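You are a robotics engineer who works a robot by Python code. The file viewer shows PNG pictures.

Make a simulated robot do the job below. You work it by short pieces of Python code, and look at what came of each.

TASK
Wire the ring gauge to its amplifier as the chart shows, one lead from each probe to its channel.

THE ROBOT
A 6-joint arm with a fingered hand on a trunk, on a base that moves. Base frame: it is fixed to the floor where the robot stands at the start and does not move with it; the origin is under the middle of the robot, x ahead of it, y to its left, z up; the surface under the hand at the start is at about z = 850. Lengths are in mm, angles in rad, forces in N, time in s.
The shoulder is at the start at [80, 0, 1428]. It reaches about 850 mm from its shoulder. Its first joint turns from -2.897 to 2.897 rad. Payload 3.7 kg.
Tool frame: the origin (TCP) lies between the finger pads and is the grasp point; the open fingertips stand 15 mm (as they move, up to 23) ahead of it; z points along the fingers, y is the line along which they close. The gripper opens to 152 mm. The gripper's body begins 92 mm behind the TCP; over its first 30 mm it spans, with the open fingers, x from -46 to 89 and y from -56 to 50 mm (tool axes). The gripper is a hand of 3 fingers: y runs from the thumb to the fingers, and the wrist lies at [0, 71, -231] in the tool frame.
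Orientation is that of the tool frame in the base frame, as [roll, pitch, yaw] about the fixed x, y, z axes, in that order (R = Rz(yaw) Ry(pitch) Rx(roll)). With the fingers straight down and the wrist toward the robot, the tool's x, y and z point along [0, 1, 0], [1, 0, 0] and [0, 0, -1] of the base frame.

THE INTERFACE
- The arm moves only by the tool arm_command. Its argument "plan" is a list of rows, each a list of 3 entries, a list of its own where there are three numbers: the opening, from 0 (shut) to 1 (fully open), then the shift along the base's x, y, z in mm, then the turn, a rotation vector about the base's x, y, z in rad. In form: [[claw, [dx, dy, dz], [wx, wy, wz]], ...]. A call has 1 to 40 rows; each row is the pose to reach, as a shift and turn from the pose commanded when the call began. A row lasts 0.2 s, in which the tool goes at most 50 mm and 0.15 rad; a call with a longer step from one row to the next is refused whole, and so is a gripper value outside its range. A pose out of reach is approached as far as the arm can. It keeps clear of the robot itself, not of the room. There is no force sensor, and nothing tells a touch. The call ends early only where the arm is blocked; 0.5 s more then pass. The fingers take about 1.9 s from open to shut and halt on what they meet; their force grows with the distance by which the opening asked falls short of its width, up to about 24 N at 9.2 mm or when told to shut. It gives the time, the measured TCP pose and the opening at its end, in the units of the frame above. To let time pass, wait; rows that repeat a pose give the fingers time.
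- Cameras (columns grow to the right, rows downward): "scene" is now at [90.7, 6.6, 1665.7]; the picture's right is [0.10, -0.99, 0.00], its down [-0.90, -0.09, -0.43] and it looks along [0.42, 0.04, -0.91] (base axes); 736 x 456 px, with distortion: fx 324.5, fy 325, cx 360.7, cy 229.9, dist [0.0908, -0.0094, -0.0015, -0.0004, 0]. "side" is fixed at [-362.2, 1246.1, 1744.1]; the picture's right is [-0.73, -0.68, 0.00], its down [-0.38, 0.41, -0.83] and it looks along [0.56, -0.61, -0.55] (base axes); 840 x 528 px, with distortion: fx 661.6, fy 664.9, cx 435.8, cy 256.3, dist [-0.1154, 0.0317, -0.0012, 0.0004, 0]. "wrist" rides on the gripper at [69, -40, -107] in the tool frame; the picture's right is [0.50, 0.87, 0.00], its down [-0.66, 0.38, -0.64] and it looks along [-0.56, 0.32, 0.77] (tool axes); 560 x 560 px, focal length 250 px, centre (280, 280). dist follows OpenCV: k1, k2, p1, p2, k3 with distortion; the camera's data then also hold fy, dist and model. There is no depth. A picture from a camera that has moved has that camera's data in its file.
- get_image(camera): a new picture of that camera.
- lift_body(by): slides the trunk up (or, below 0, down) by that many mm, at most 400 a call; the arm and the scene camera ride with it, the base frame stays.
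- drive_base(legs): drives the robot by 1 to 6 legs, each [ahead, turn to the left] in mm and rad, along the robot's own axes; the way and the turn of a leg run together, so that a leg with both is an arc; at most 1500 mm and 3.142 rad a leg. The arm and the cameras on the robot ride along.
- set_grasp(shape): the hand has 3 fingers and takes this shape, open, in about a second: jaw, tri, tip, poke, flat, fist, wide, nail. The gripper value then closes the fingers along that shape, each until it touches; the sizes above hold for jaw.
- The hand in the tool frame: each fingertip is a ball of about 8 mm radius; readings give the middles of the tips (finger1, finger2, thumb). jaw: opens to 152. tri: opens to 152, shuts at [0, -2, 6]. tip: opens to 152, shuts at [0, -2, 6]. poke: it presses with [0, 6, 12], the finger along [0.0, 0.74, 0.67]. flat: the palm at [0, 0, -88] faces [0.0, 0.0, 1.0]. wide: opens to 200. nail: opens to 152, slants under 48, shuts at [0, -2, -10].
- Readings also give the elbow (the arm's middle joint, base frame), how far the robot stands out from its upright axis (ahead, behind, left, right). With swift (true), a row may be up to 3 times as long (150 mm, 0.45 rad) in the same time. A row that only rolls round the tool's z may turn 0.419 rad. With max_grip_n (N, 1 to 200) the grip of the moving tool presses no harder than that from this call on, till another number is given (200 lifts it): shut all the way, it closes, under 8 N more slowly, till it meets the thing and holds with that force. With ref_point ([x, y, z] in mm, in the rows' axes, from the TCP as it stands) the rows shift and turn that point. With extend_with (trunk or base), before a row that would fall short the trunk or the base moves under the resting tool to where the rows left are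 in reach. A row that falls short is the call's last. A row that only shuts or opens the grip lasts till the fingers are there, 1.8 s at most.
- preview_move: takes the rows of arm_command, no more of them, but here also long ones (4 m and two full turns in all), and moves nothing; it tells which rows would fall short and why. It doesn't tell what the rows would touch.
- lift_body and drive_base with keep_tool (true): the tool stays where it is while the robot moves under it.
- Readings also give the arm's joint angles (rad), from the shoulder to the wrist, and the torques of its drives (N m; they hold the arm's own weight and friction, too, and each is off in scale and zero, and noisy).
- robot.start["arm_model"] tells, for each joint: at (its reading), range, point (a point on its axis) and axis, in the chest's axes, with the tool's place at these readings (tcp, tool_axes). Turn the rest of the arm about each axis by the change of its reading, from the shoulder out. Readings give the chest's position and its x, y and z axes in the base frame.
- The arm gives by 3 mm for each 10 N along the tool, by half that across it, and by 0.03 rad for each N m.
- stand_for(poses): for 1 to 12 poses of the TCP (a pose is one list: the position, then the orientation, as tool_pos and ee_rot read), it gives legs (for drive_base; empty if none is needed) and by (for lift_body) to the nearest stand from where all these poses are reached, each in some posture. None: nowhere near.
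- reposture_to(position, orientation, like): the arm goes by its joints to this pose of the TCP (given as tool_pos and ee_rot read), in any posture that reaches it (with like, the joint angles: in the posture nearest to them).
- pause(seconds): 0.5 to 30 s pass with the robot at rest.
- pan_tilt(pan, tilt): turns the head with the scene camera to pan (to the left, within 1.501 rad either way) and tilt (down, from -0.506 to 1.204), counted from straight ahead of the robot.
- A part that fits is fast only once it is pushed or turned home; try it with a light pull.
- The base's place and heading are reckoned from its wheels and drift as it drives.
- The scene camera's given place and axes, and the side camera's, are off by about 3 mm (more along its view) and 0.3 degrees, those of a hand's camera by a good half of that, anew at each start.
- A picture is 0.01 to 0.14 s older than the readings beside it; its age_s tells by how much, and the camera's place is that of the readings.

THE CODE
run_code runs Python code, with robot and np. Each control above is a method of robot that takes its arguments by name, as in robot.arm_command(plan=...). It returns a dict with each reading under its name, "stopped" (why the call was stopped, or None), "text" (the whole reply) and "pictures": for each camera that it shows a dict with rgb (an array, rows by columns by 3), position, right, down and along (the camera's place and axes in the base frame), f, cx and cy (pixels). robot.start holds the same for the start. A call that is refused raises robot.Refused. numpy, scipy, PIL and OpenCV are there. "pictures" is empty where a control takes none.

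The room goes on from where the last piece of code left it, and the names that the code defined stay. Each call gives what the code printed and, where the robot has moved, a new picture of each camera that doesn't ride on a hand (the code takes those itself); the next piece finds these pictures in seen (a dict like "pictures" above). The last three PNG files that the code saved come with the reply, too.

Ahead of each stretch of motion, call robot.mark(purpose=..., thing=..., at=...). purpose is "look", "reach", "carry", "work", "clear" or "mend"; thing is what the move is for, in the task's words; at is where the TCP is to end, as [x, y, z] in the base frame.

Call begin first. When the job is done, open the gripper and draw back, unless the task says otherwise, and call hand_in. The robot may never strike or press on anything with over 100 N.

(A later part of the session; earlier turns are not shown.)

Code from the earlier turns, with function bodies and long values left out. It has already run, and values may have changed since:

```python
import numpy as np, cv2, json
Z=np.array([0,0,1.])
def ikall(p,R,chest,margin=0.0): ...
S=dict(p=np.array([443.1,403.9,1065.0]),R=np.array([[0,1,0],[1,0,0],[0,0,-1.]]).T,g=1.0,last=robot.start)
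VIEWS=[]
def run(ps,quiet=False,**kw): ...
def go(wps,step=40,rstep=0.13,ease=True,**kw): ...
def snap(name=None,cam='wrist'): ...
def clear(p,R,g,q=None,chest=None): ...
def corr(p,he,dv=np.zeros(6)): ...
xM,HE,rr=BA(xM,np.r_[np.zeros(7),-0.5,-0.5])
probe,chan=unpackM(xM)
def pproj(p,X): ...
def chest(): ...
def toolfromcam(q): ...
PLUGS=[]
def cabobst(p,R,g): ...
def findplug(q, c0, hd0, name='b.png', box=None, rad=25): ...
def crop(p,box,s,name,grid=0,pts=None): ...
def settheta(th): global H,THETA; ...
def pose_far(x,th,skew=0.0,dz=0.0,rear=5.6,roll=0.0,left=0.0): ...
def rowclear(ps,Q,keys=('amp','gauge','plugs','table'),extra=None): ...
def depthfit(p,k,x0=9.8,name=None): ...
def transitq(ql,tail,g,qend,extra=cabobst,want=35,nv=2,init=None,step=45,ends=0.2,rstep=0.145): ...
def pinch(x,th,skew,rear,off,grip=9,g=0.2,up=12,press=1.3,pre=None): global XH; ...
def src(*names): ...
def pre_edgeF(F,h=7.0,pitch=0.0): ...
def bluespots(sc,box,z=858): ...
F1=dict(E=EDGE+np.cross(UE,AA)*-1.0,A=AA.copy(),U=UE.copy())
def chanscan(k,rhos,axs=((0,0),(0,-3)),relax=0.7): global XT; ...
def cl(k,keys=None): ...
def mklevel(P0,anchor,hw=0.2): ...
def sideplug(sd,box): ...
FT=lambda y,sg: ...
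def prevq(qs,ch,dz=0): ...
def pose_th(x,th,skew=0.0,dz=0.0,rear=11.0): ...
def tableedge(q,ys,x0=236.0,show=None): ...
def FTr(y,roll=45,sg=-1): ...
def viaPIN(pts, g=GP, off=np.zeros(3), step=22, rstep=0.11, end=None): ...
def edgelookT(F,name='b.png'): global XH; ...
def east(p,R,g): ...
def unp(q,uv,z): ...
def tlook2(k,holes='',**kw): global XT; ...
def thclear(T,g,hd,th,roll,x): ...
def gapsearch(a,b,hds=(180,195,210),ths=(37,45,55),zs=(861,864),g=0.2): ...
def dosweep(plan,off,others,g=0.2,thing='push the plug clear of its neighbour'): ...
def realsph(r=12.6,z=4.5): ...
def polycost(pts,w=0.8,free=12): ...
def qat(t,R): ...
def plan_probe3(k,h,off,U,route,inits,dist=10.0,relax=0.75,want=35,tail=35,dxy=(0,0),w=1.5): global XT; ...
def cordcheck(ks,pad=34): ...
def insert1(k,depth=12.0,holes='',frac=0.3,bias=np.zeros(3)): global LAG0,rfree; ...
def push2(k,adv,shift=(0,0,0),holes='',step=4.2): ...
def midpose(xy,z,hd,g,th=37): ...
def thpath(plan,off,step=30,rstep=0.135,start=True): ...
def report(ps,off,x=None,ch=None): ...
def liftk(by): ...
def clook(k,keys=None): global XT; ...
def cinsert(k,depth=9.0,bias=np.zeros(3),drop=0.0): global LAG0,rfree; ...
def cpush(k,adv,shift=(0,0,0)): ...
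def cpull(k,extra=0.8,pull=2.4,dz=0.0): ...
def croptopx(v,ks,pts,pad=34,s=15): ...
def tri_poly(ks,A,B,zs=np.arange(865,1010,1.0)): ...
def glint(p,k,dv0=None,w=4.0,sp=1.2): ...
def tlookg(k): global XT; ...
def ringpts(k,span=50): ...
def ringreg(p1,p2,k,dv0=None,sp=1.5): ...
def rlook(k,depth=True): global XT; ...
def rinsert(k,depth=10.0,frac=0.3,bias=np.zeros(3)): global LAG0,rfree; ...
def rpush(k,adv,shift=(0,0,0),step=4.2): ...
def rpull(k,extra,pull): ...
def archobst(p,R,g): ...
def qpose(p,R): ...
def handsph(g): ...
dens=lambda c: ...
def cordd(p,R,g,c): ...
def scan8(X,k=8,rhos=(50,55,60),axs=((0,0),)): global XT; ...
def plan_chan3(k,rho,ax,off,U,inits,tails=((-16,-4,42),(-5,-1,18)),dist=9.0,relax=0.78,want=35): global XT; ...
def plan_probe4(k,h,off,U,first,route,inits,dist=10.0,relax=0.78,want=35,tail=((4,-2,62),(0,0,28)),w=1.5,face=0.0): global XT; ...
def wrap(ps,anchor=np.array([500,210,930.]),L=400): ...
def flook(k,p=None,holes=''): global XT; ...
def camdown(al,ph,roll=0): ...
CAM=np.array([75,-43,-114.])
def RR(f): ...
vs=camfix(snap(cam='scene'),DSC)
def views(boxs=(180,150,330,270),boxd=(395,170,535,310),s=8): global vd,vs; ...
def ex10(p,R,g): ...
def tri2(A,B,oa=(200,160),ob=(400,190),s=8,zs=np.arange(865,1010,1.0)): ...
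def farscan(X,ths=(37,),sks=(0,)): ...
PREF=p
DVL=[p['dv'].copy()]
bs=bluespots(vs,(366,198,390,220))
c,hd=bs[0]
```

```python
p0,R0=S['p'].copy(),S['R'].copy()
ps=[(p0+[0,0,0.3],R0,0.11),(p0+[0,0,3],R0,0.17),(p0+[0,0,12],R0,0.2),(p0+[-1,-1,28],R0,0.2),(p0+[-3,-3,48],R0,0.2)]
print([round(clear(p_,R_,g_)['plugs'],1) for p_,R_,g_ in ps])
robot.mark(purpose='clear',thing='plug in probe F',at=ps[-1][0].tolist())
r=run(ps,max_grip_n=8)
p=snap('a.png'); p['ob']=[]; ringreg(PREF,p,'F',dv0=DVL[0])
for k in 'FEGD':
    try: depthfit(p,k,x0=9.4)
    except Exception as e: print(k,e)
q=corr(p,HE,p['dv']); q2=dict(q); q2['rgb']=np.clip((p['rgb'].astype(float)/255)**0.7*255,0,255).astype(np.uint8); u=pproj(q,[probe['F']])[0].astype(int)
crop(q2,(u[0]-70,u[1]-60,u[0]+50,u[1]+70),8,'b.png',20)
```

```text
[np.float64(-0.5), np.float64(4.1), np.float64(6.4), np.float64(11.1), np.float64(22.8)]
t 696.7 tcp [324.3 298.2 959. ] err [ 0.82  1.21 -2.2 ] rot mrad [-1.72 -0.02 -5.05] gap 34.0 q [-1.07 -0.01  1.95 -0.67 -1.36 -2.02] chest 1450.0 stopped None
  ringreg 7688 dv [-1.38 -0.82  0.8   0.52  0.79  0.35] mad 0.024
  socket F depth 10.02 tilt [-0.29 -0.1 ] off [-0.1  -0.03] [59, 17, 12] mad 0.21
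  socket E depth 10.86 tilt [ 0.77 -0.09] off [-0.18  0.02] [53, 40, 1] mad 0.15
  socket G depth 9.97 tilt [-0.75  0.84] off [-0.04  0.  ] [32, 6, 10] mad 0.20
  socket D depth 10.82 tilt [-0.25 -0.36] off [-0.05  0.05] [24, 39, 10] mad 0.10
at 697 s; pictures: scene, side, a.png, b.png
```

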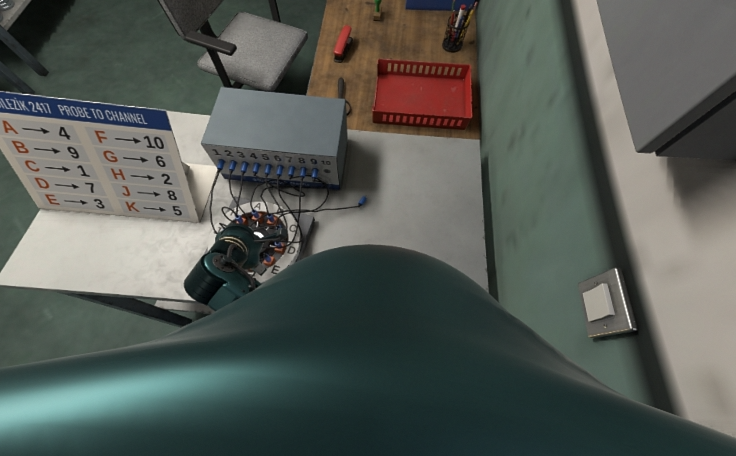

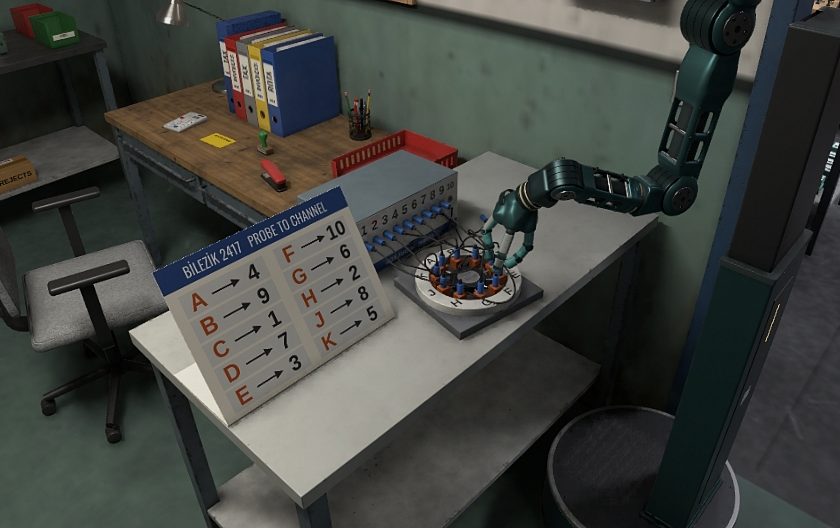

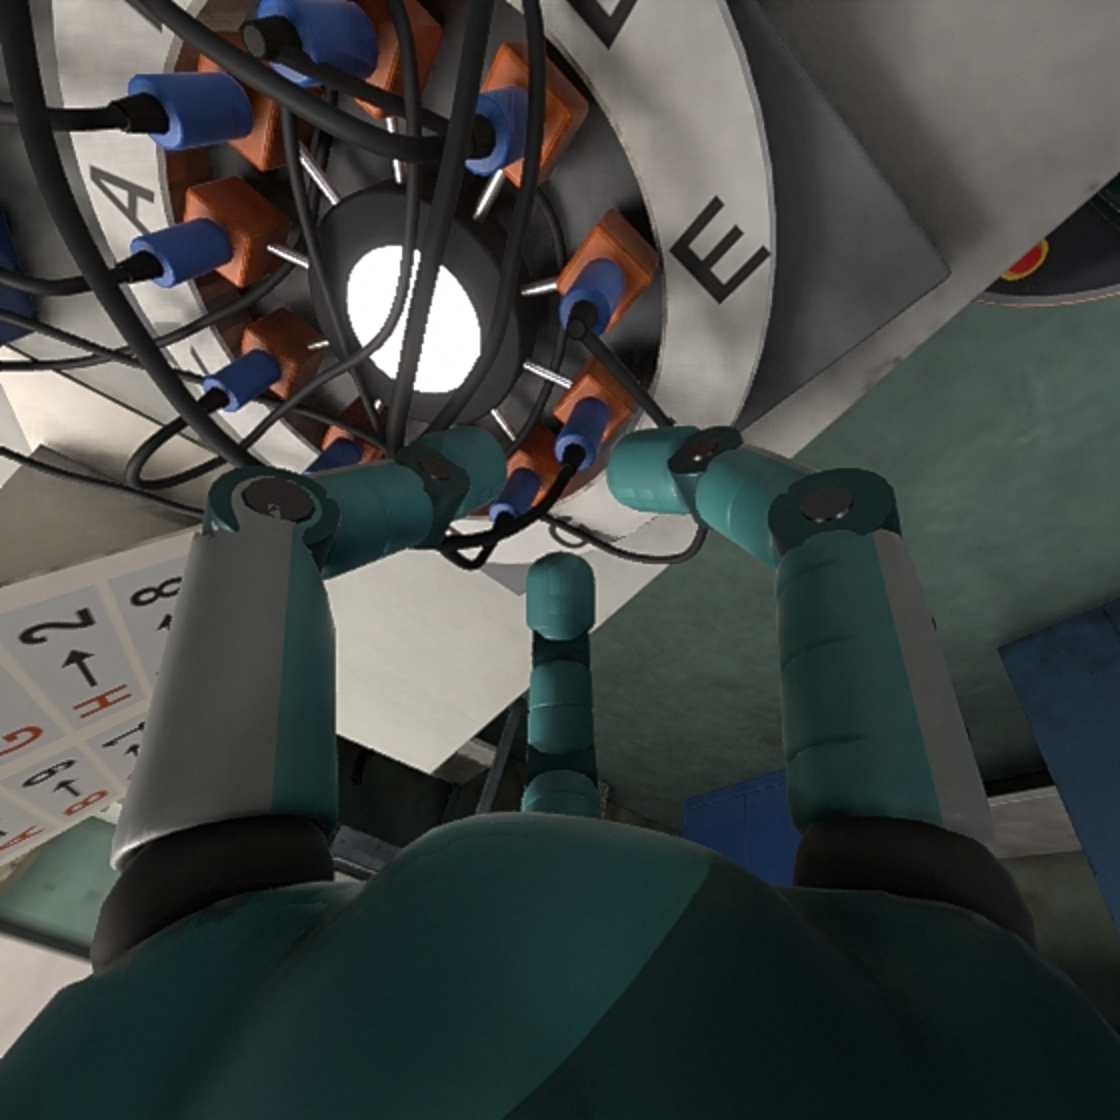

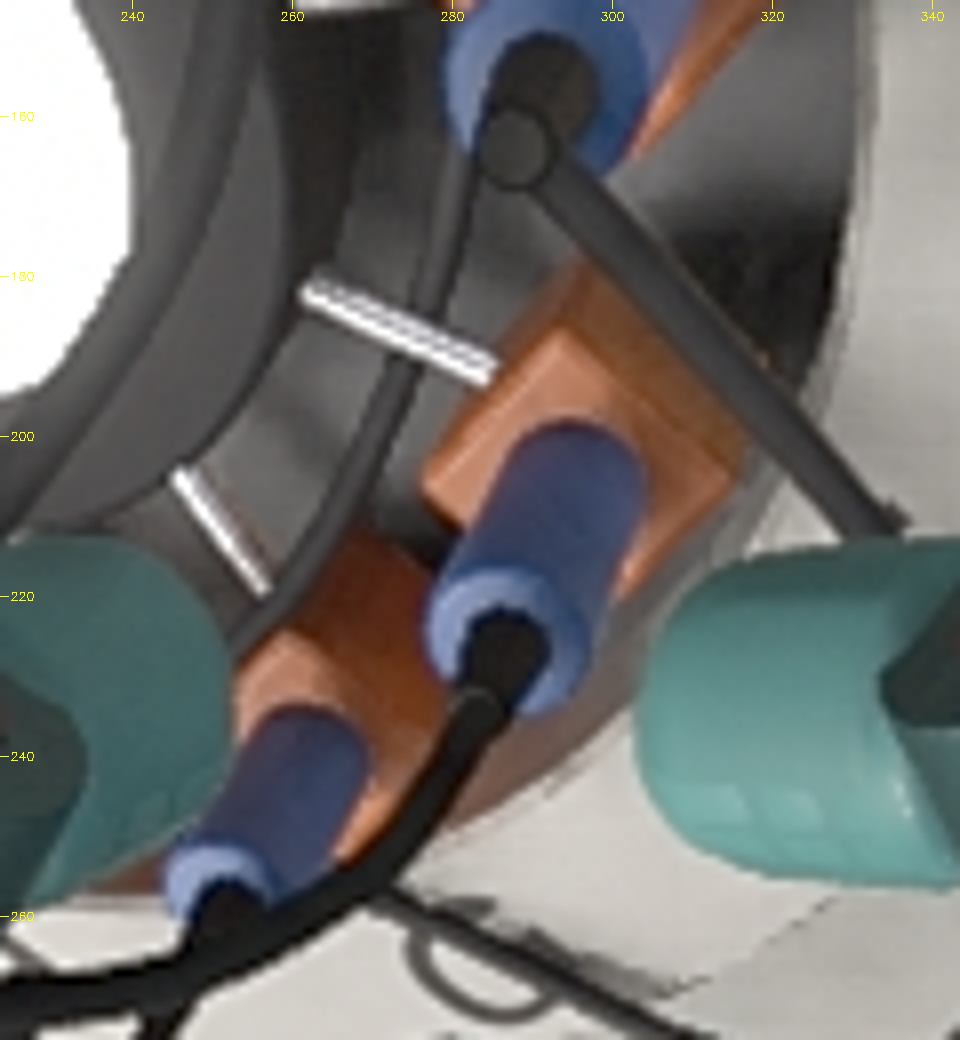

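```python
p0,R0=S['p'].copy(),S['R'].copy()
ps=[(p0+[-8,-10,20],R0,0.2),(p0+[-12,-24,46],R0,0.2),(p0+[-8,-42,72],R0,0.2)]
print([round(clear(p_,R_,g_)['plugs'],1) for p_,R_,g_ in ps])
robot.mark(purpose='clear',thing='cord of lead F–10',at=ps[-1][0].tolist())
r=run(ps)
p=snap('c.png')
views(boxs=(220,150,390,290),boxd=(420,170,560,310),s=7)
```

```text
[np.float64(42.9), np.float64(66.6), np.float64(92.4)]
t 698.3 tcp [ 314.8  255.6 1034.2] err [-0.68  0.61  1.  ] rot mrad [ 0.28 -0.04 -5.05] gap 30.7 q [-1.03 -0.04  2.29 -0.62 -1.58 -2.24] chest 1450.0 stopped None
at 699 s; pictures: scene, side, c.png, a.png, b.png
```

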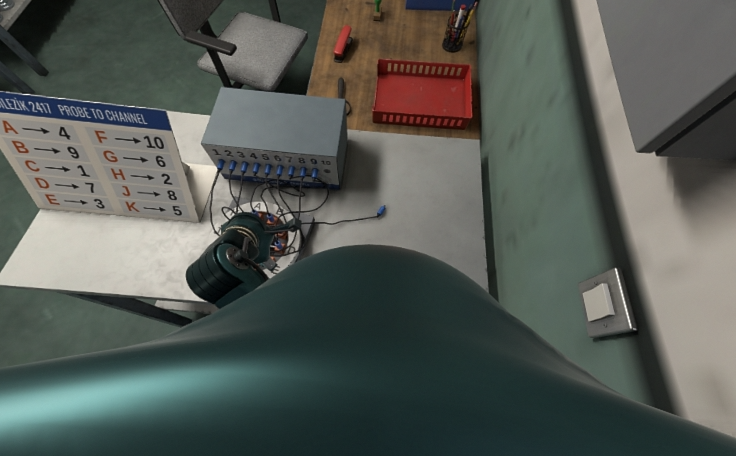

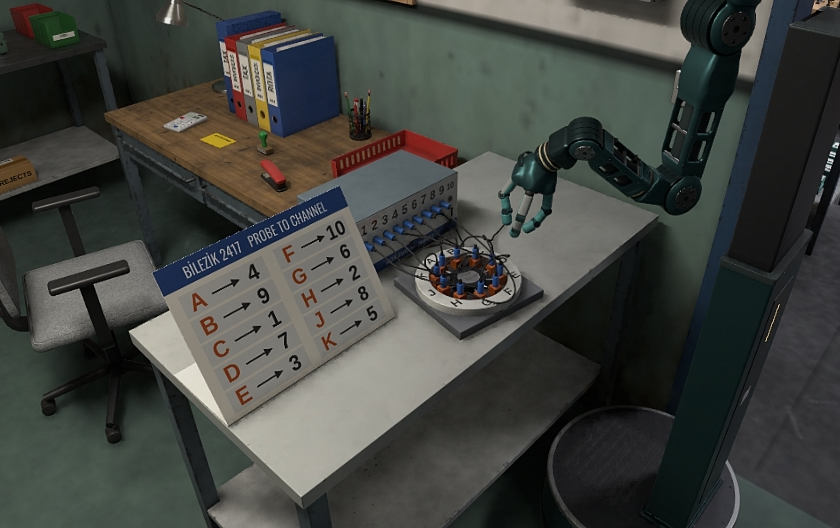

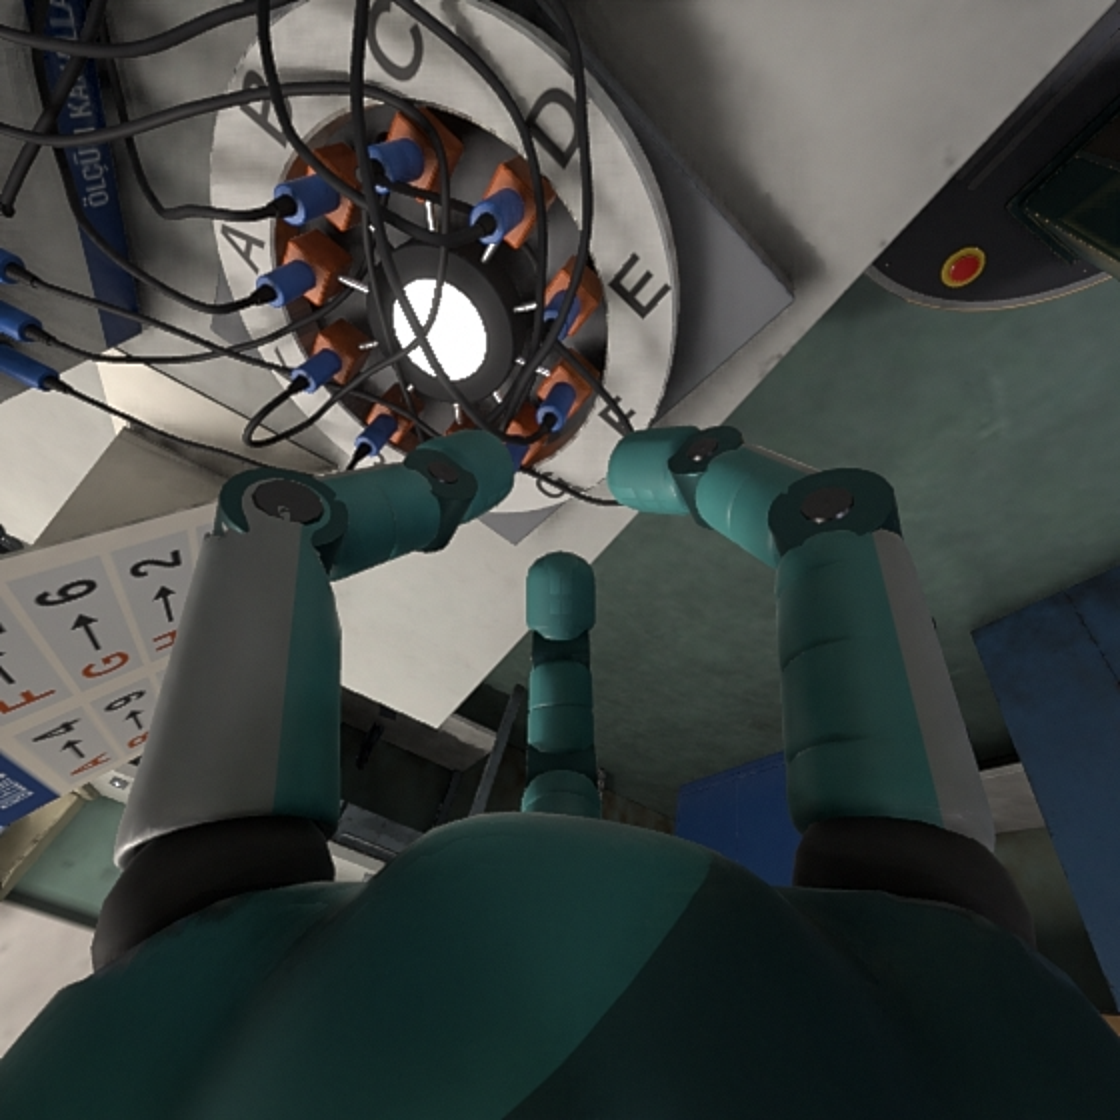

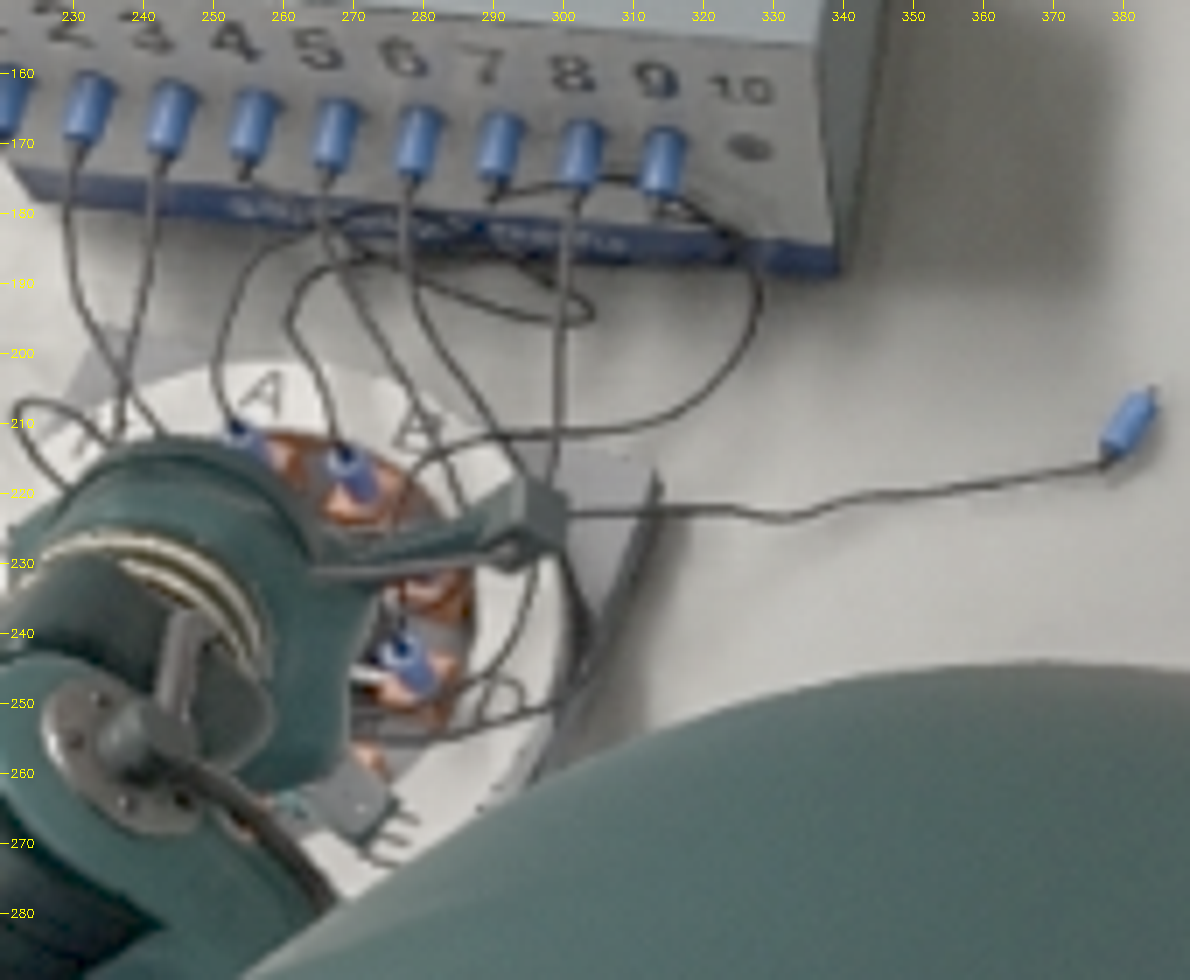

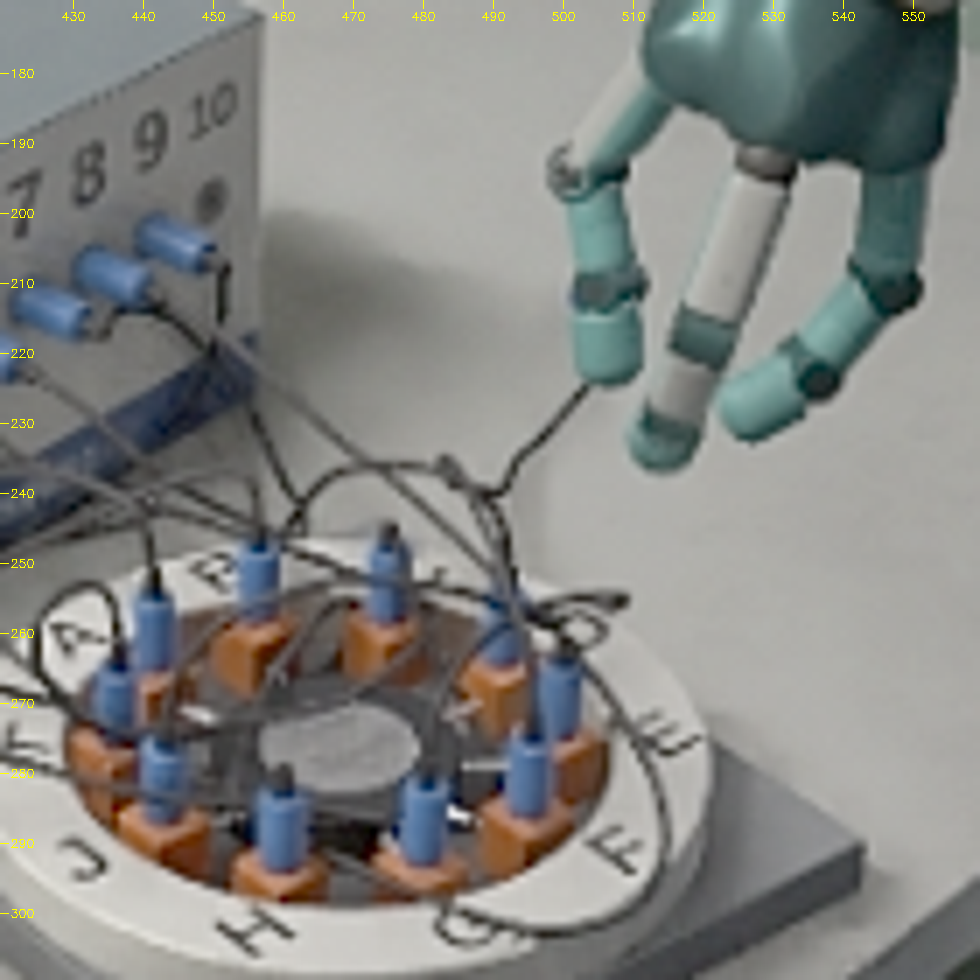

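```python
bs=bluespots(vs,(370,200,394,222)); c,hd=bs[0]
XF=np.r_[c,np.radians(hd-2)]; settheta(37); ch=chest()
pg,Rg=pose_far(XF,37,1.5,0,9.7); pe=pg+[-2,-6,24]
qe=[q_ for q_ in ikall(pe,Rg,ch) if q_[4]<0][0]; print(pe,qe)
fcord=np.array([[327,303,930],[335,305,965],[370,285,985],[420,240,965],[460,180,915],[490,100,875],[520,-5,857]],float)
def exF(p,R,g):
    d=cabobst(p,R,g); d['cab']-=10; d['f']=cordd(p,R,g,fcord); return d
ps,Q=transitq([],[(pe+[-8,-4,30],Rg),(pe,Rg)],0.2,qe,extra=exF)
rowclear(ps,Q,('amp','table','cab','f','gauge'),exF)
for (p_,R_,g_),q_ in zip(ps,Q): print(p_.round(),(p_+R_@CAM).round(),q_.round(2))
```

```text
[381.  210.1] [539.7 -13. ] hd -22 40
[536.14 -18.2  894.4 ] [ 0.04 -0.04  1.56  0.5  -0.91  0.93]
rows 32 min clearance {'table': (20, 31), 'amp': (75, 22), 'plugs': (78, 5), 'cab': (33, 3), 'f': (19, 31)}
  path (322, 253, 1032) (347, 245, 1029) (371, 235, 1029) (394, 224, 1032) (416, 210, 1038) (437, 195, 1044) (457, 179, 1050) (474, 161, 1050) (487, 142, 1043) (497, 119, 1030) (504, 95, 1012) (509, 68, 995) (514, 40, 983) (517, 13, 969) (519, -8, 952) (531, -20, 912)
  q range [-0.99 -0.17  1.56 -0.6  -1.56 -2.18] [ 0.05 -0.04  2.29  0.5  -0.91  0.97]
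   every row is in reach
   amp [99, 99, 99, 99, 99, 99, 99, 99, 99, 99, 99, 99, 99, 99, 99, 99, 95, 87, 80, 78, 81, 76, 75, 78, 85, 95, 99, 99, 99, 99, 90, 85]
   table [99, 99, 99, 99, 99, 99, 99, 99, 99, 99, 99, 99, 99, 99, 99, 99, 99, 99, 99, 99, 99, 99, 99, 99, 96, 92, 87, 82, 74, 64, 37, 20]
   cab [43, 37, 33, 32, 33, 34, 36, 40, 44, 46, 47, 48, 47, 45, 43, 40, 37, 35, 34, 34, 35, 36, 39, 42, 47, 53, 59, 66, 73, 80, 74, 64]
   f [50, 48, 47, 45, 48, 50, 49, 50, 54, 58, 65, 72, 81, 90, 97, 99, 99, 98, 95, 90, 86, 82, 81, 80, 77, 75, 72, 69, 63, 55, 33, 19]
   gauge [99, 99, 99, 99, 99, 99, 99, 99, 99, 99, 99, 99, 99, 99, 99, 99, 99, 99, 99, 99, 99, 99, 99, 99, 99, 99, 99, 99, 99, 99, 99, 99]
[ 322.  253. 1032.] [ 341.  148. 1127.] [-0.99 -0.05  2.29 -0.6  -1.56 -2.18]
[ 335.  250. 1030.] [ 344.  134. 1114.] [-0.91 -0.07  2.29 -0.56 -1.53 -2.07]
[ 347.  245. 1029.] [ 346.  122. 1102.] [-0.84 -0.09  2.29 -0.52 -1.5  -1.97]
[ 360.  241. 1029.] [ 347.  112. 1089.] [-0.78 -0.1   2.28 -0.49 -1.47 -1.86]
[ 371.  236. 1029.] [ 347.  103. 1077.] [-0.72 -0.12  2.28 -0.45 -1.44 -1.76]
[ 383.  230. 1031.] [ 346.   97. 1066.] [-0.66 -0.13  2.27 -0.41 -1.42 -1.66]
[ 395.  224. 1033.] [ 345.   92. 1056.] [-0.6  -0.14  2.26 -0.37 -1.4  -1.55]
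[ 406.  218. 1035.] [ 343.   90. 1047.] [-0.55 -0.15  2.25 -0.34 -1.38 -1.45]
[ 417.  211. 1038.] [ 342.   89. 1040.] [-0.5  -0.16  2.25 -0.3  -1.37 -1.34]
[ 428.  204. 1041.] [ 341.   90. 1033.] [-0.45 -0.16  2.24 -0.26 -1.36 -1.24]
[ 438.  196. 1045.] [ 340.   93. 1028.] [-0.41 -0.17  2.23 -0.22 -1.35 -1.13]
[ 448.  188. 1048.] [ 340.   97. 1025.] [-0.37 -0.17  2.22 -0.18 -1.35 -1.03]
[ 457.  180. 1051.] [ 340.  103. 1023.] [-0.34 -0.17  2.2  -0.14 -1.35 -0.92]
[ 466.  171. 1052.] [ 341.  109. 1021.] [-0.31 -0.17  2.19 -0.1  -1.35 -0.81]
[ 474.  162. 1051.] [ 342.  115. 1020.] [-0.28 -0.17  2.17 -0.06 -1.36 -0.7 ]
[ 481.  152. 1048.] [ 345.  121. 1020.] [-0.25 -0.16  2.15 -0.02 -1.36 -0.59]
[ 488.  142. 1044.] [ 347.  127. 1020.] [-0.22 -0.16  2.13  0.02 -1.37 -0.48]
[ 493.  131. 1038.] [ 351.  132. 1020.] [-0.2  -0.16  2.11  0.06 -1.37 -0.37]
[ 498.  120. 1030.] [ 356.  136. 1021.] [-0.18 -0.15  2.09  0.1  -1.38 -0.26]
[ 502.  108. 1022.] [ 362.  139. 1021.] [-0.15 -0.15  2.06  0.14 -1.38 -0.15]
[ 504.   96. 1012.] [ 369.  141. 1022.] [-0.13 -0.15  2.04  0.18 -1.38 -0.04]
[ 507.   82. 1003.] [ 378.  141. 1023.] [-0.11 -0.14  2.01  0.21 -1.38  0.07]
[510.  68. 996.] [ 389.  139. 1026.] [-0.09 -0.14  1.99  0.24 -1.37  0.18]
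[512.  54. 989.] [ 401.  135. 1029.] [-0.07 -0.13  1.97  0.27 -1.35  0.29]
[514.  40. 983.] [ 414.  130. 1032.] [-0.05 -0.13  1.95  0.29 -1.32  0.41]
[516.  26. 977.] [ 428.  123. 1035.] [-0.02 -0.12  1.93  0.32 -1.29  0.52]
[517.  14. 969.] [ 442.  114. 1038.] [-0.   -0.12  1.91  0.35 -1.26  0.63]
[518.   2. 962.] [ 456.  104. 1040.] [ 0.01 -0.11  1.88  0.37 -1.22  0.74]
[520.  -9. 952.] [ 470.   93. 1040.] [ 0.03 -0.1   1.84  0.4  -1.17  0.84]
[522. -18. 940.] [ 485.   80. 1037.] [ 0.05 -0.09  1.79  0.43 -1.1   0.94]
[532. -21. 912.] [ 502.   72. 1016.] [ 0.05 -0.06  1.65  0.48 -0.97  0.97]
[536. -18. 894.] [505.  76. 998.] [ 0.04 -0.04  1.56  0.5  -0.91  0.93]
at 699 s; pictures: scene, side
```

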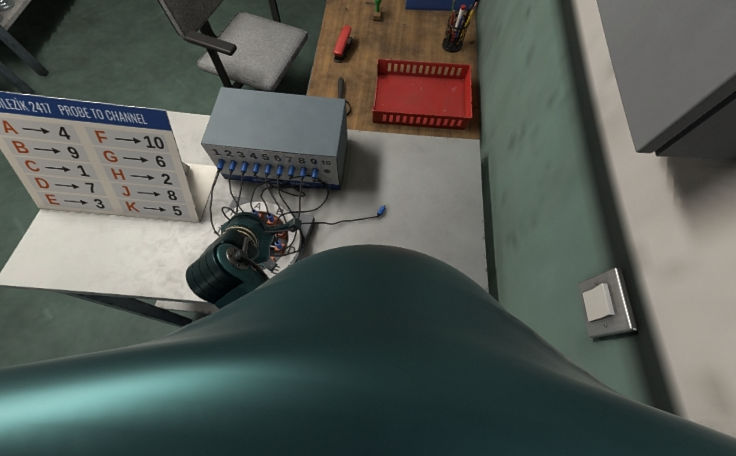

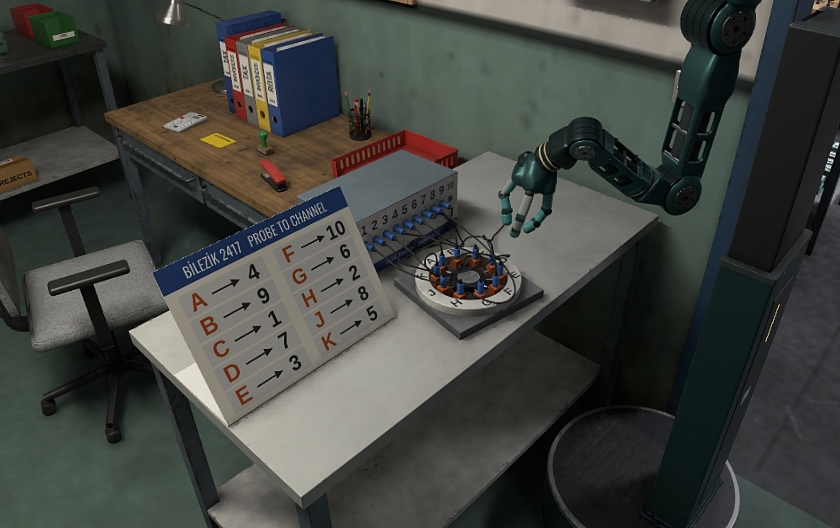

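```python
robot.mark(purpose='reach',thing='other plug of the lead F–10',at=pg.tolist())
r=run(ps)
q=corr(snap('a.png'),HE); XF=findplug(q,XF[:2],XF[2]); print(toolfromcam(q)[0]-S['p'],np.array(S['last']['tool_pos'])-S['p'])
```

```text
t 705.5 tcp [535.7 -17.5 894.7] err [-0.44  0.7   0.3 ] rot mrad [-3.89  2.53 -5.34] gap 30.7 q [ 0.04 -0.04  1.57  0.49 -0.9   0.95] chest 1450.1 stopped None
  plug [541.12 -14.26] hd -26.4 (25, 3) 0.086 | free fit [541.3  -14.88 856.06] [-25.59   1.87] sd z 4.9
[-0.82  0.08  1.2 ] [-0.44  0.7   0.3 ]
at 705 s; pictures: scene, side, a.png, b.png
```

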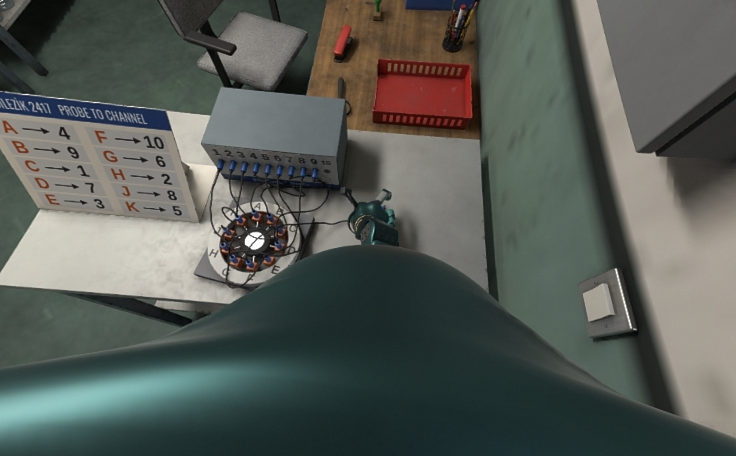

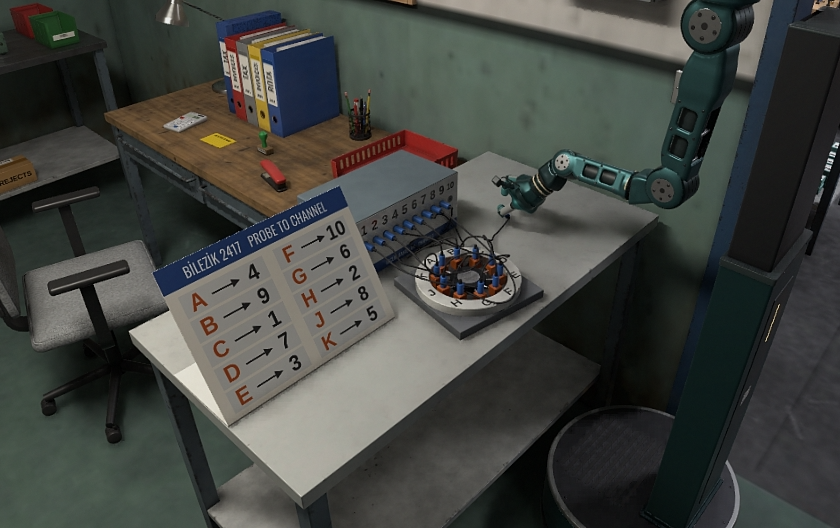

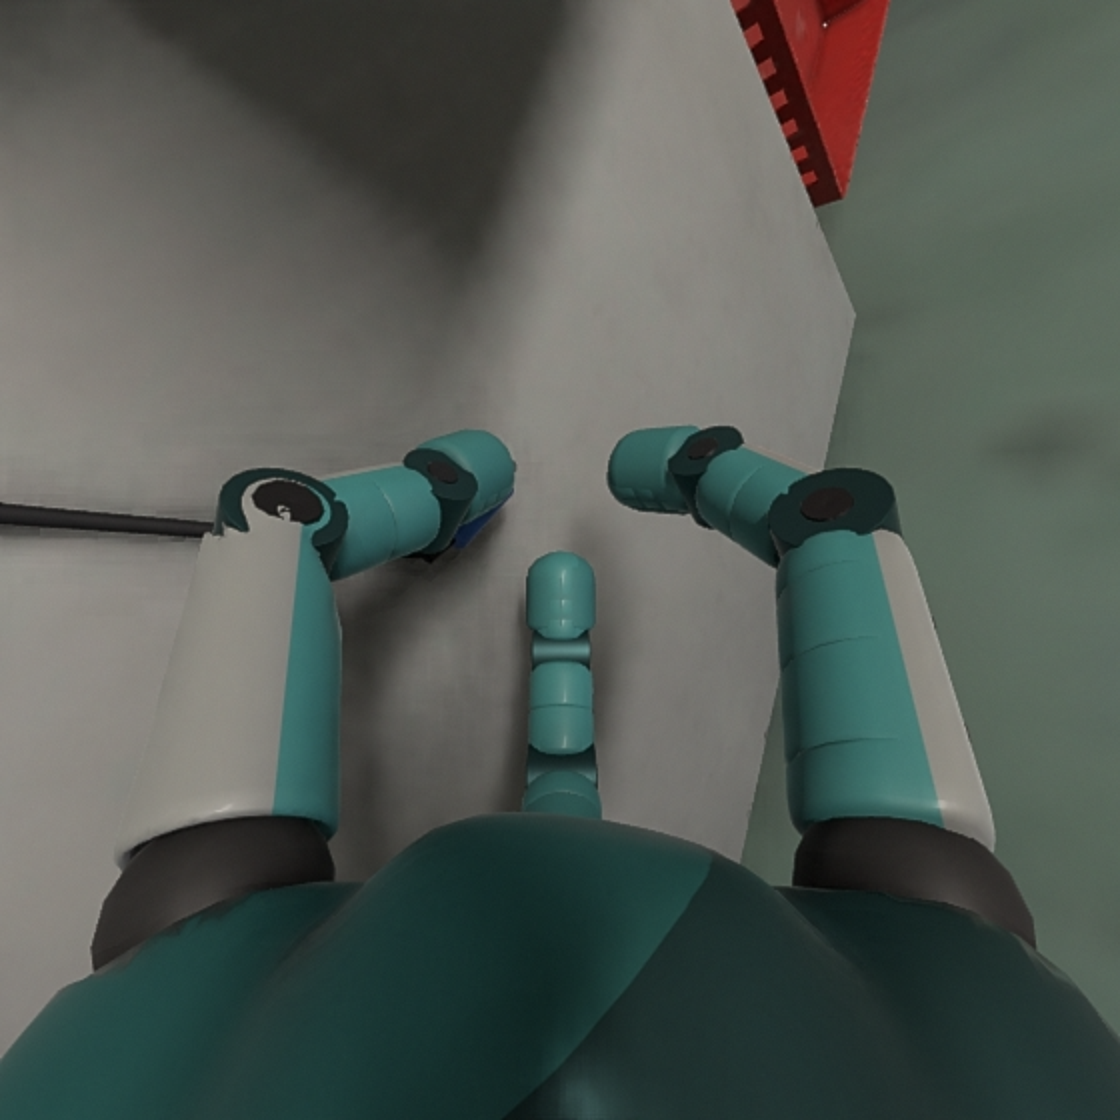

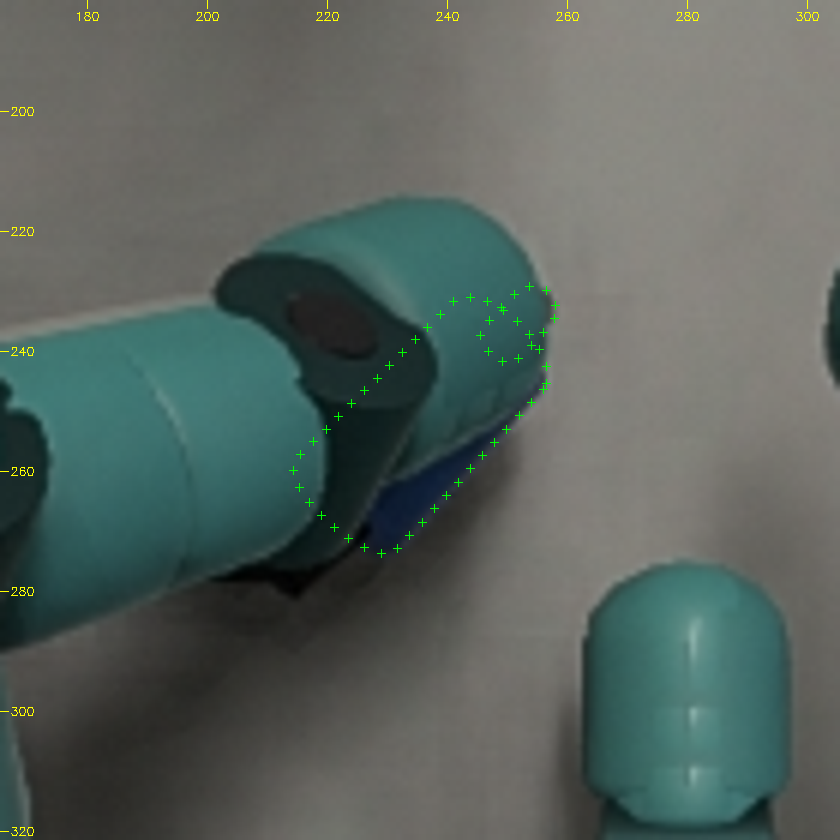

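```python
off=np.array([-0.7,0.3,0.7])
pg,Rg=pose_far(XF,37,1.5,0,9.7)
r=go([(pg-off+Z*6,Rg,0.2)],step=10,ease=False)
q=corr(snap('a.png'),HE); XF=findplug(q,XF[:2],XF[2],rad=8); print(toolfromcam(q)[0]-S['p'],np.array(S['last']['tool_pos'])-S['p'])
```

```text
t 706.2 tcp [540.8 -12.2 875.2] err [ 0.5   1.56 -0.5 ] rot mrad [-4.19 -0.65  2.63] gap 30.7 q [ 0.   -0.01  1.46  0.47 -0.8   0.98] chest 1450.0 stopped None
  plug [540.28 -12.32] hd -26.1 (83, 31) 0.154 | free fit [540.66 -12.6  856.87] [-29.98  -6.36] sd z 0.6
[-0.35  0.37 -0.73] [ 0.5   1.56 -0.5 ]
at 706 s; pictures: scene, side, a.png, b.png
```

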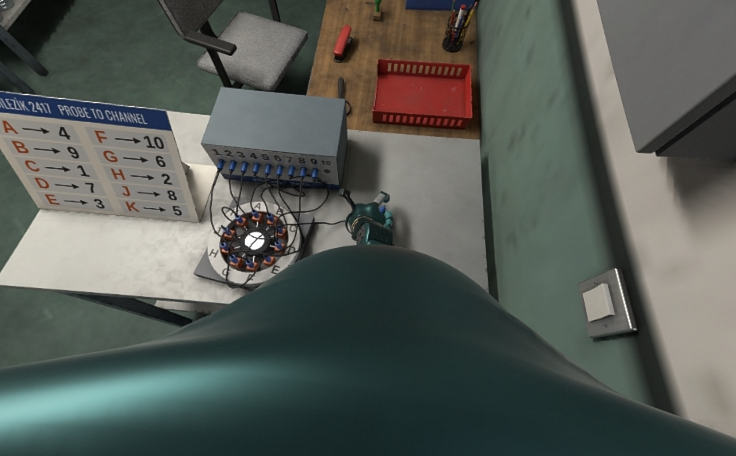

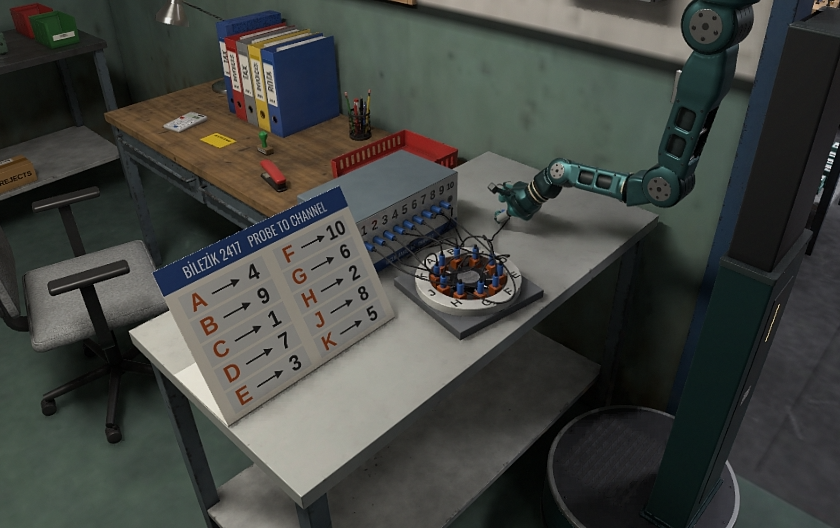

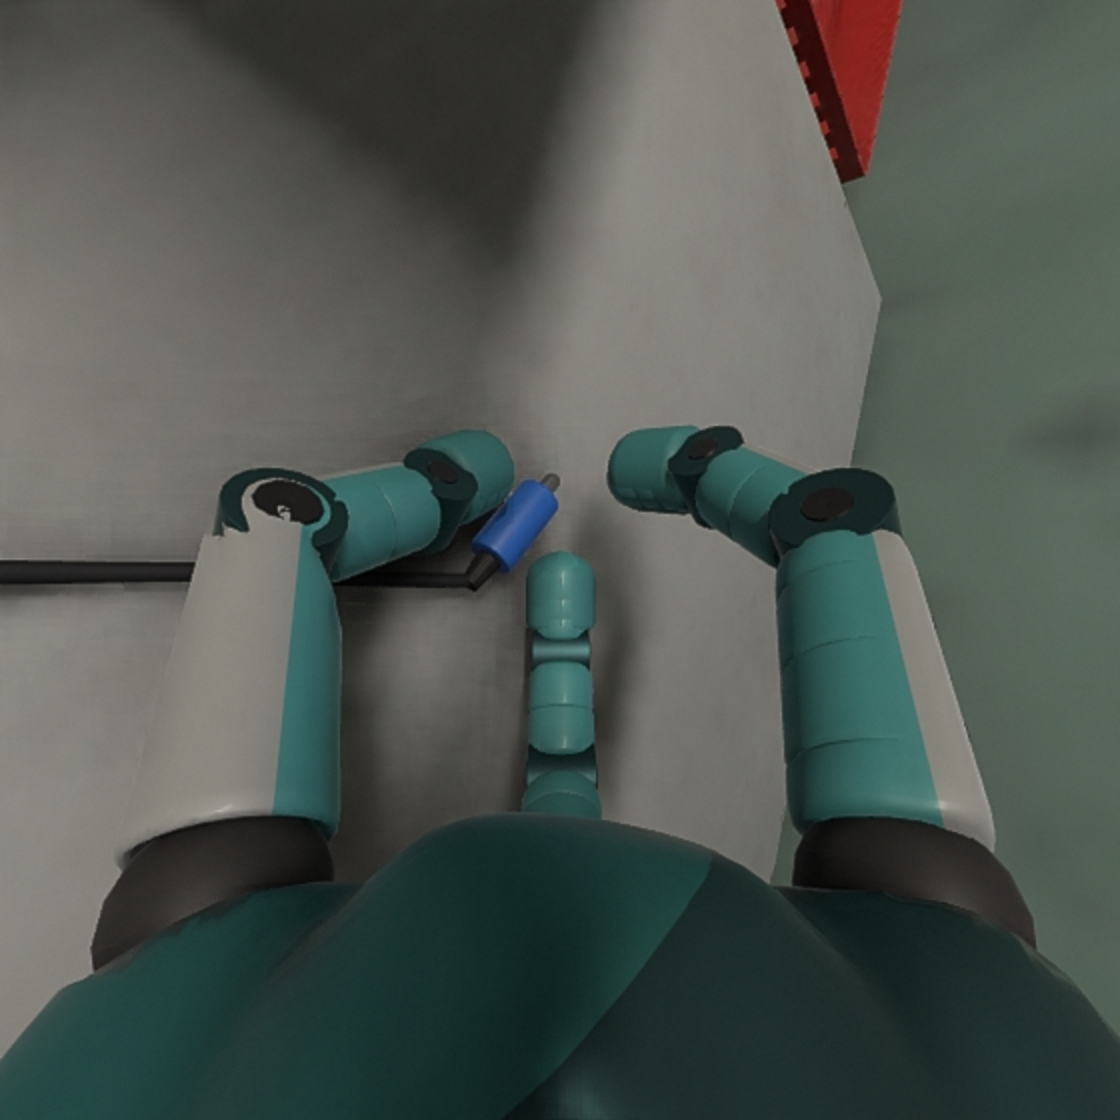

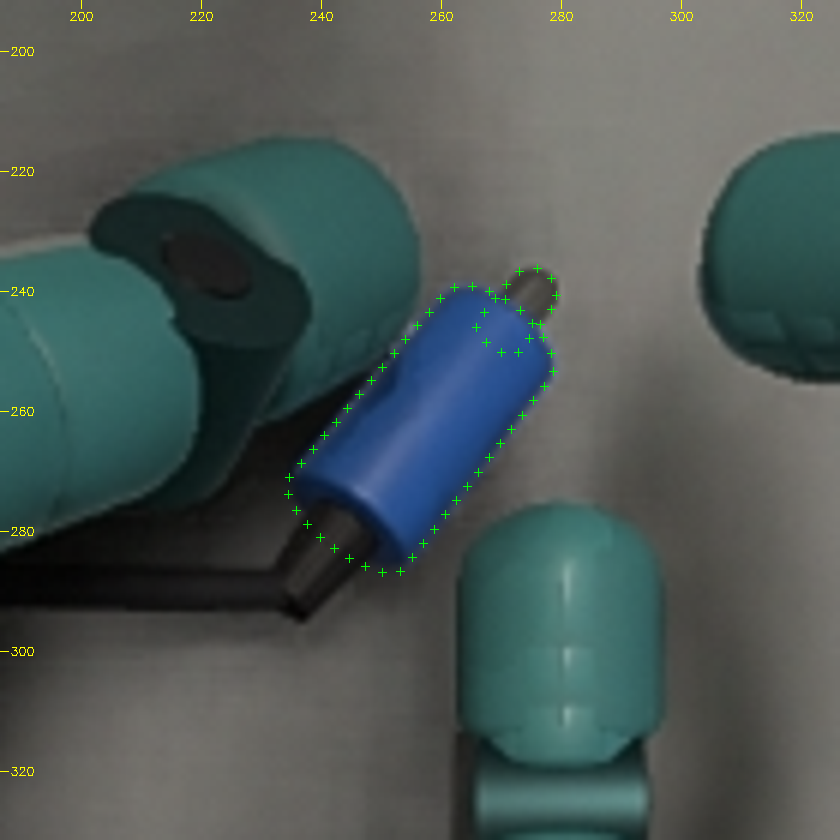

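```python
off=np.array([-0.35,0.35,-0.45])
pinch(XF,37,1.0,9.6,off,grip=8,g=0.2,up=9,press=2.4)
```

```text
t 708.1 tcp [538.9 -11.6 877.7] err [-0.11  0.24  0.25] rot mrad [-2.5  -1.1  -2.99] gap 19.1 q [-0.01 -0.01  1.47  0.46 -0.8   1.  ] chest 1450.0 stopped None
[[11.6, 5.8, 3.9], [-14.8, 8.5, 5.4], [-0.5, -14.7, 5.0]]
  plug [ 4.94 -0.15 -2.47] [-2.26 -1.44] (51, 1) 0.097 | at tip plane: t -12.4 s 0.1 from rear 6.5 tilt to z 35.6
  along, up [5.  2.3]
at 708 s; pictures: scene, side, c.png, b.png
```

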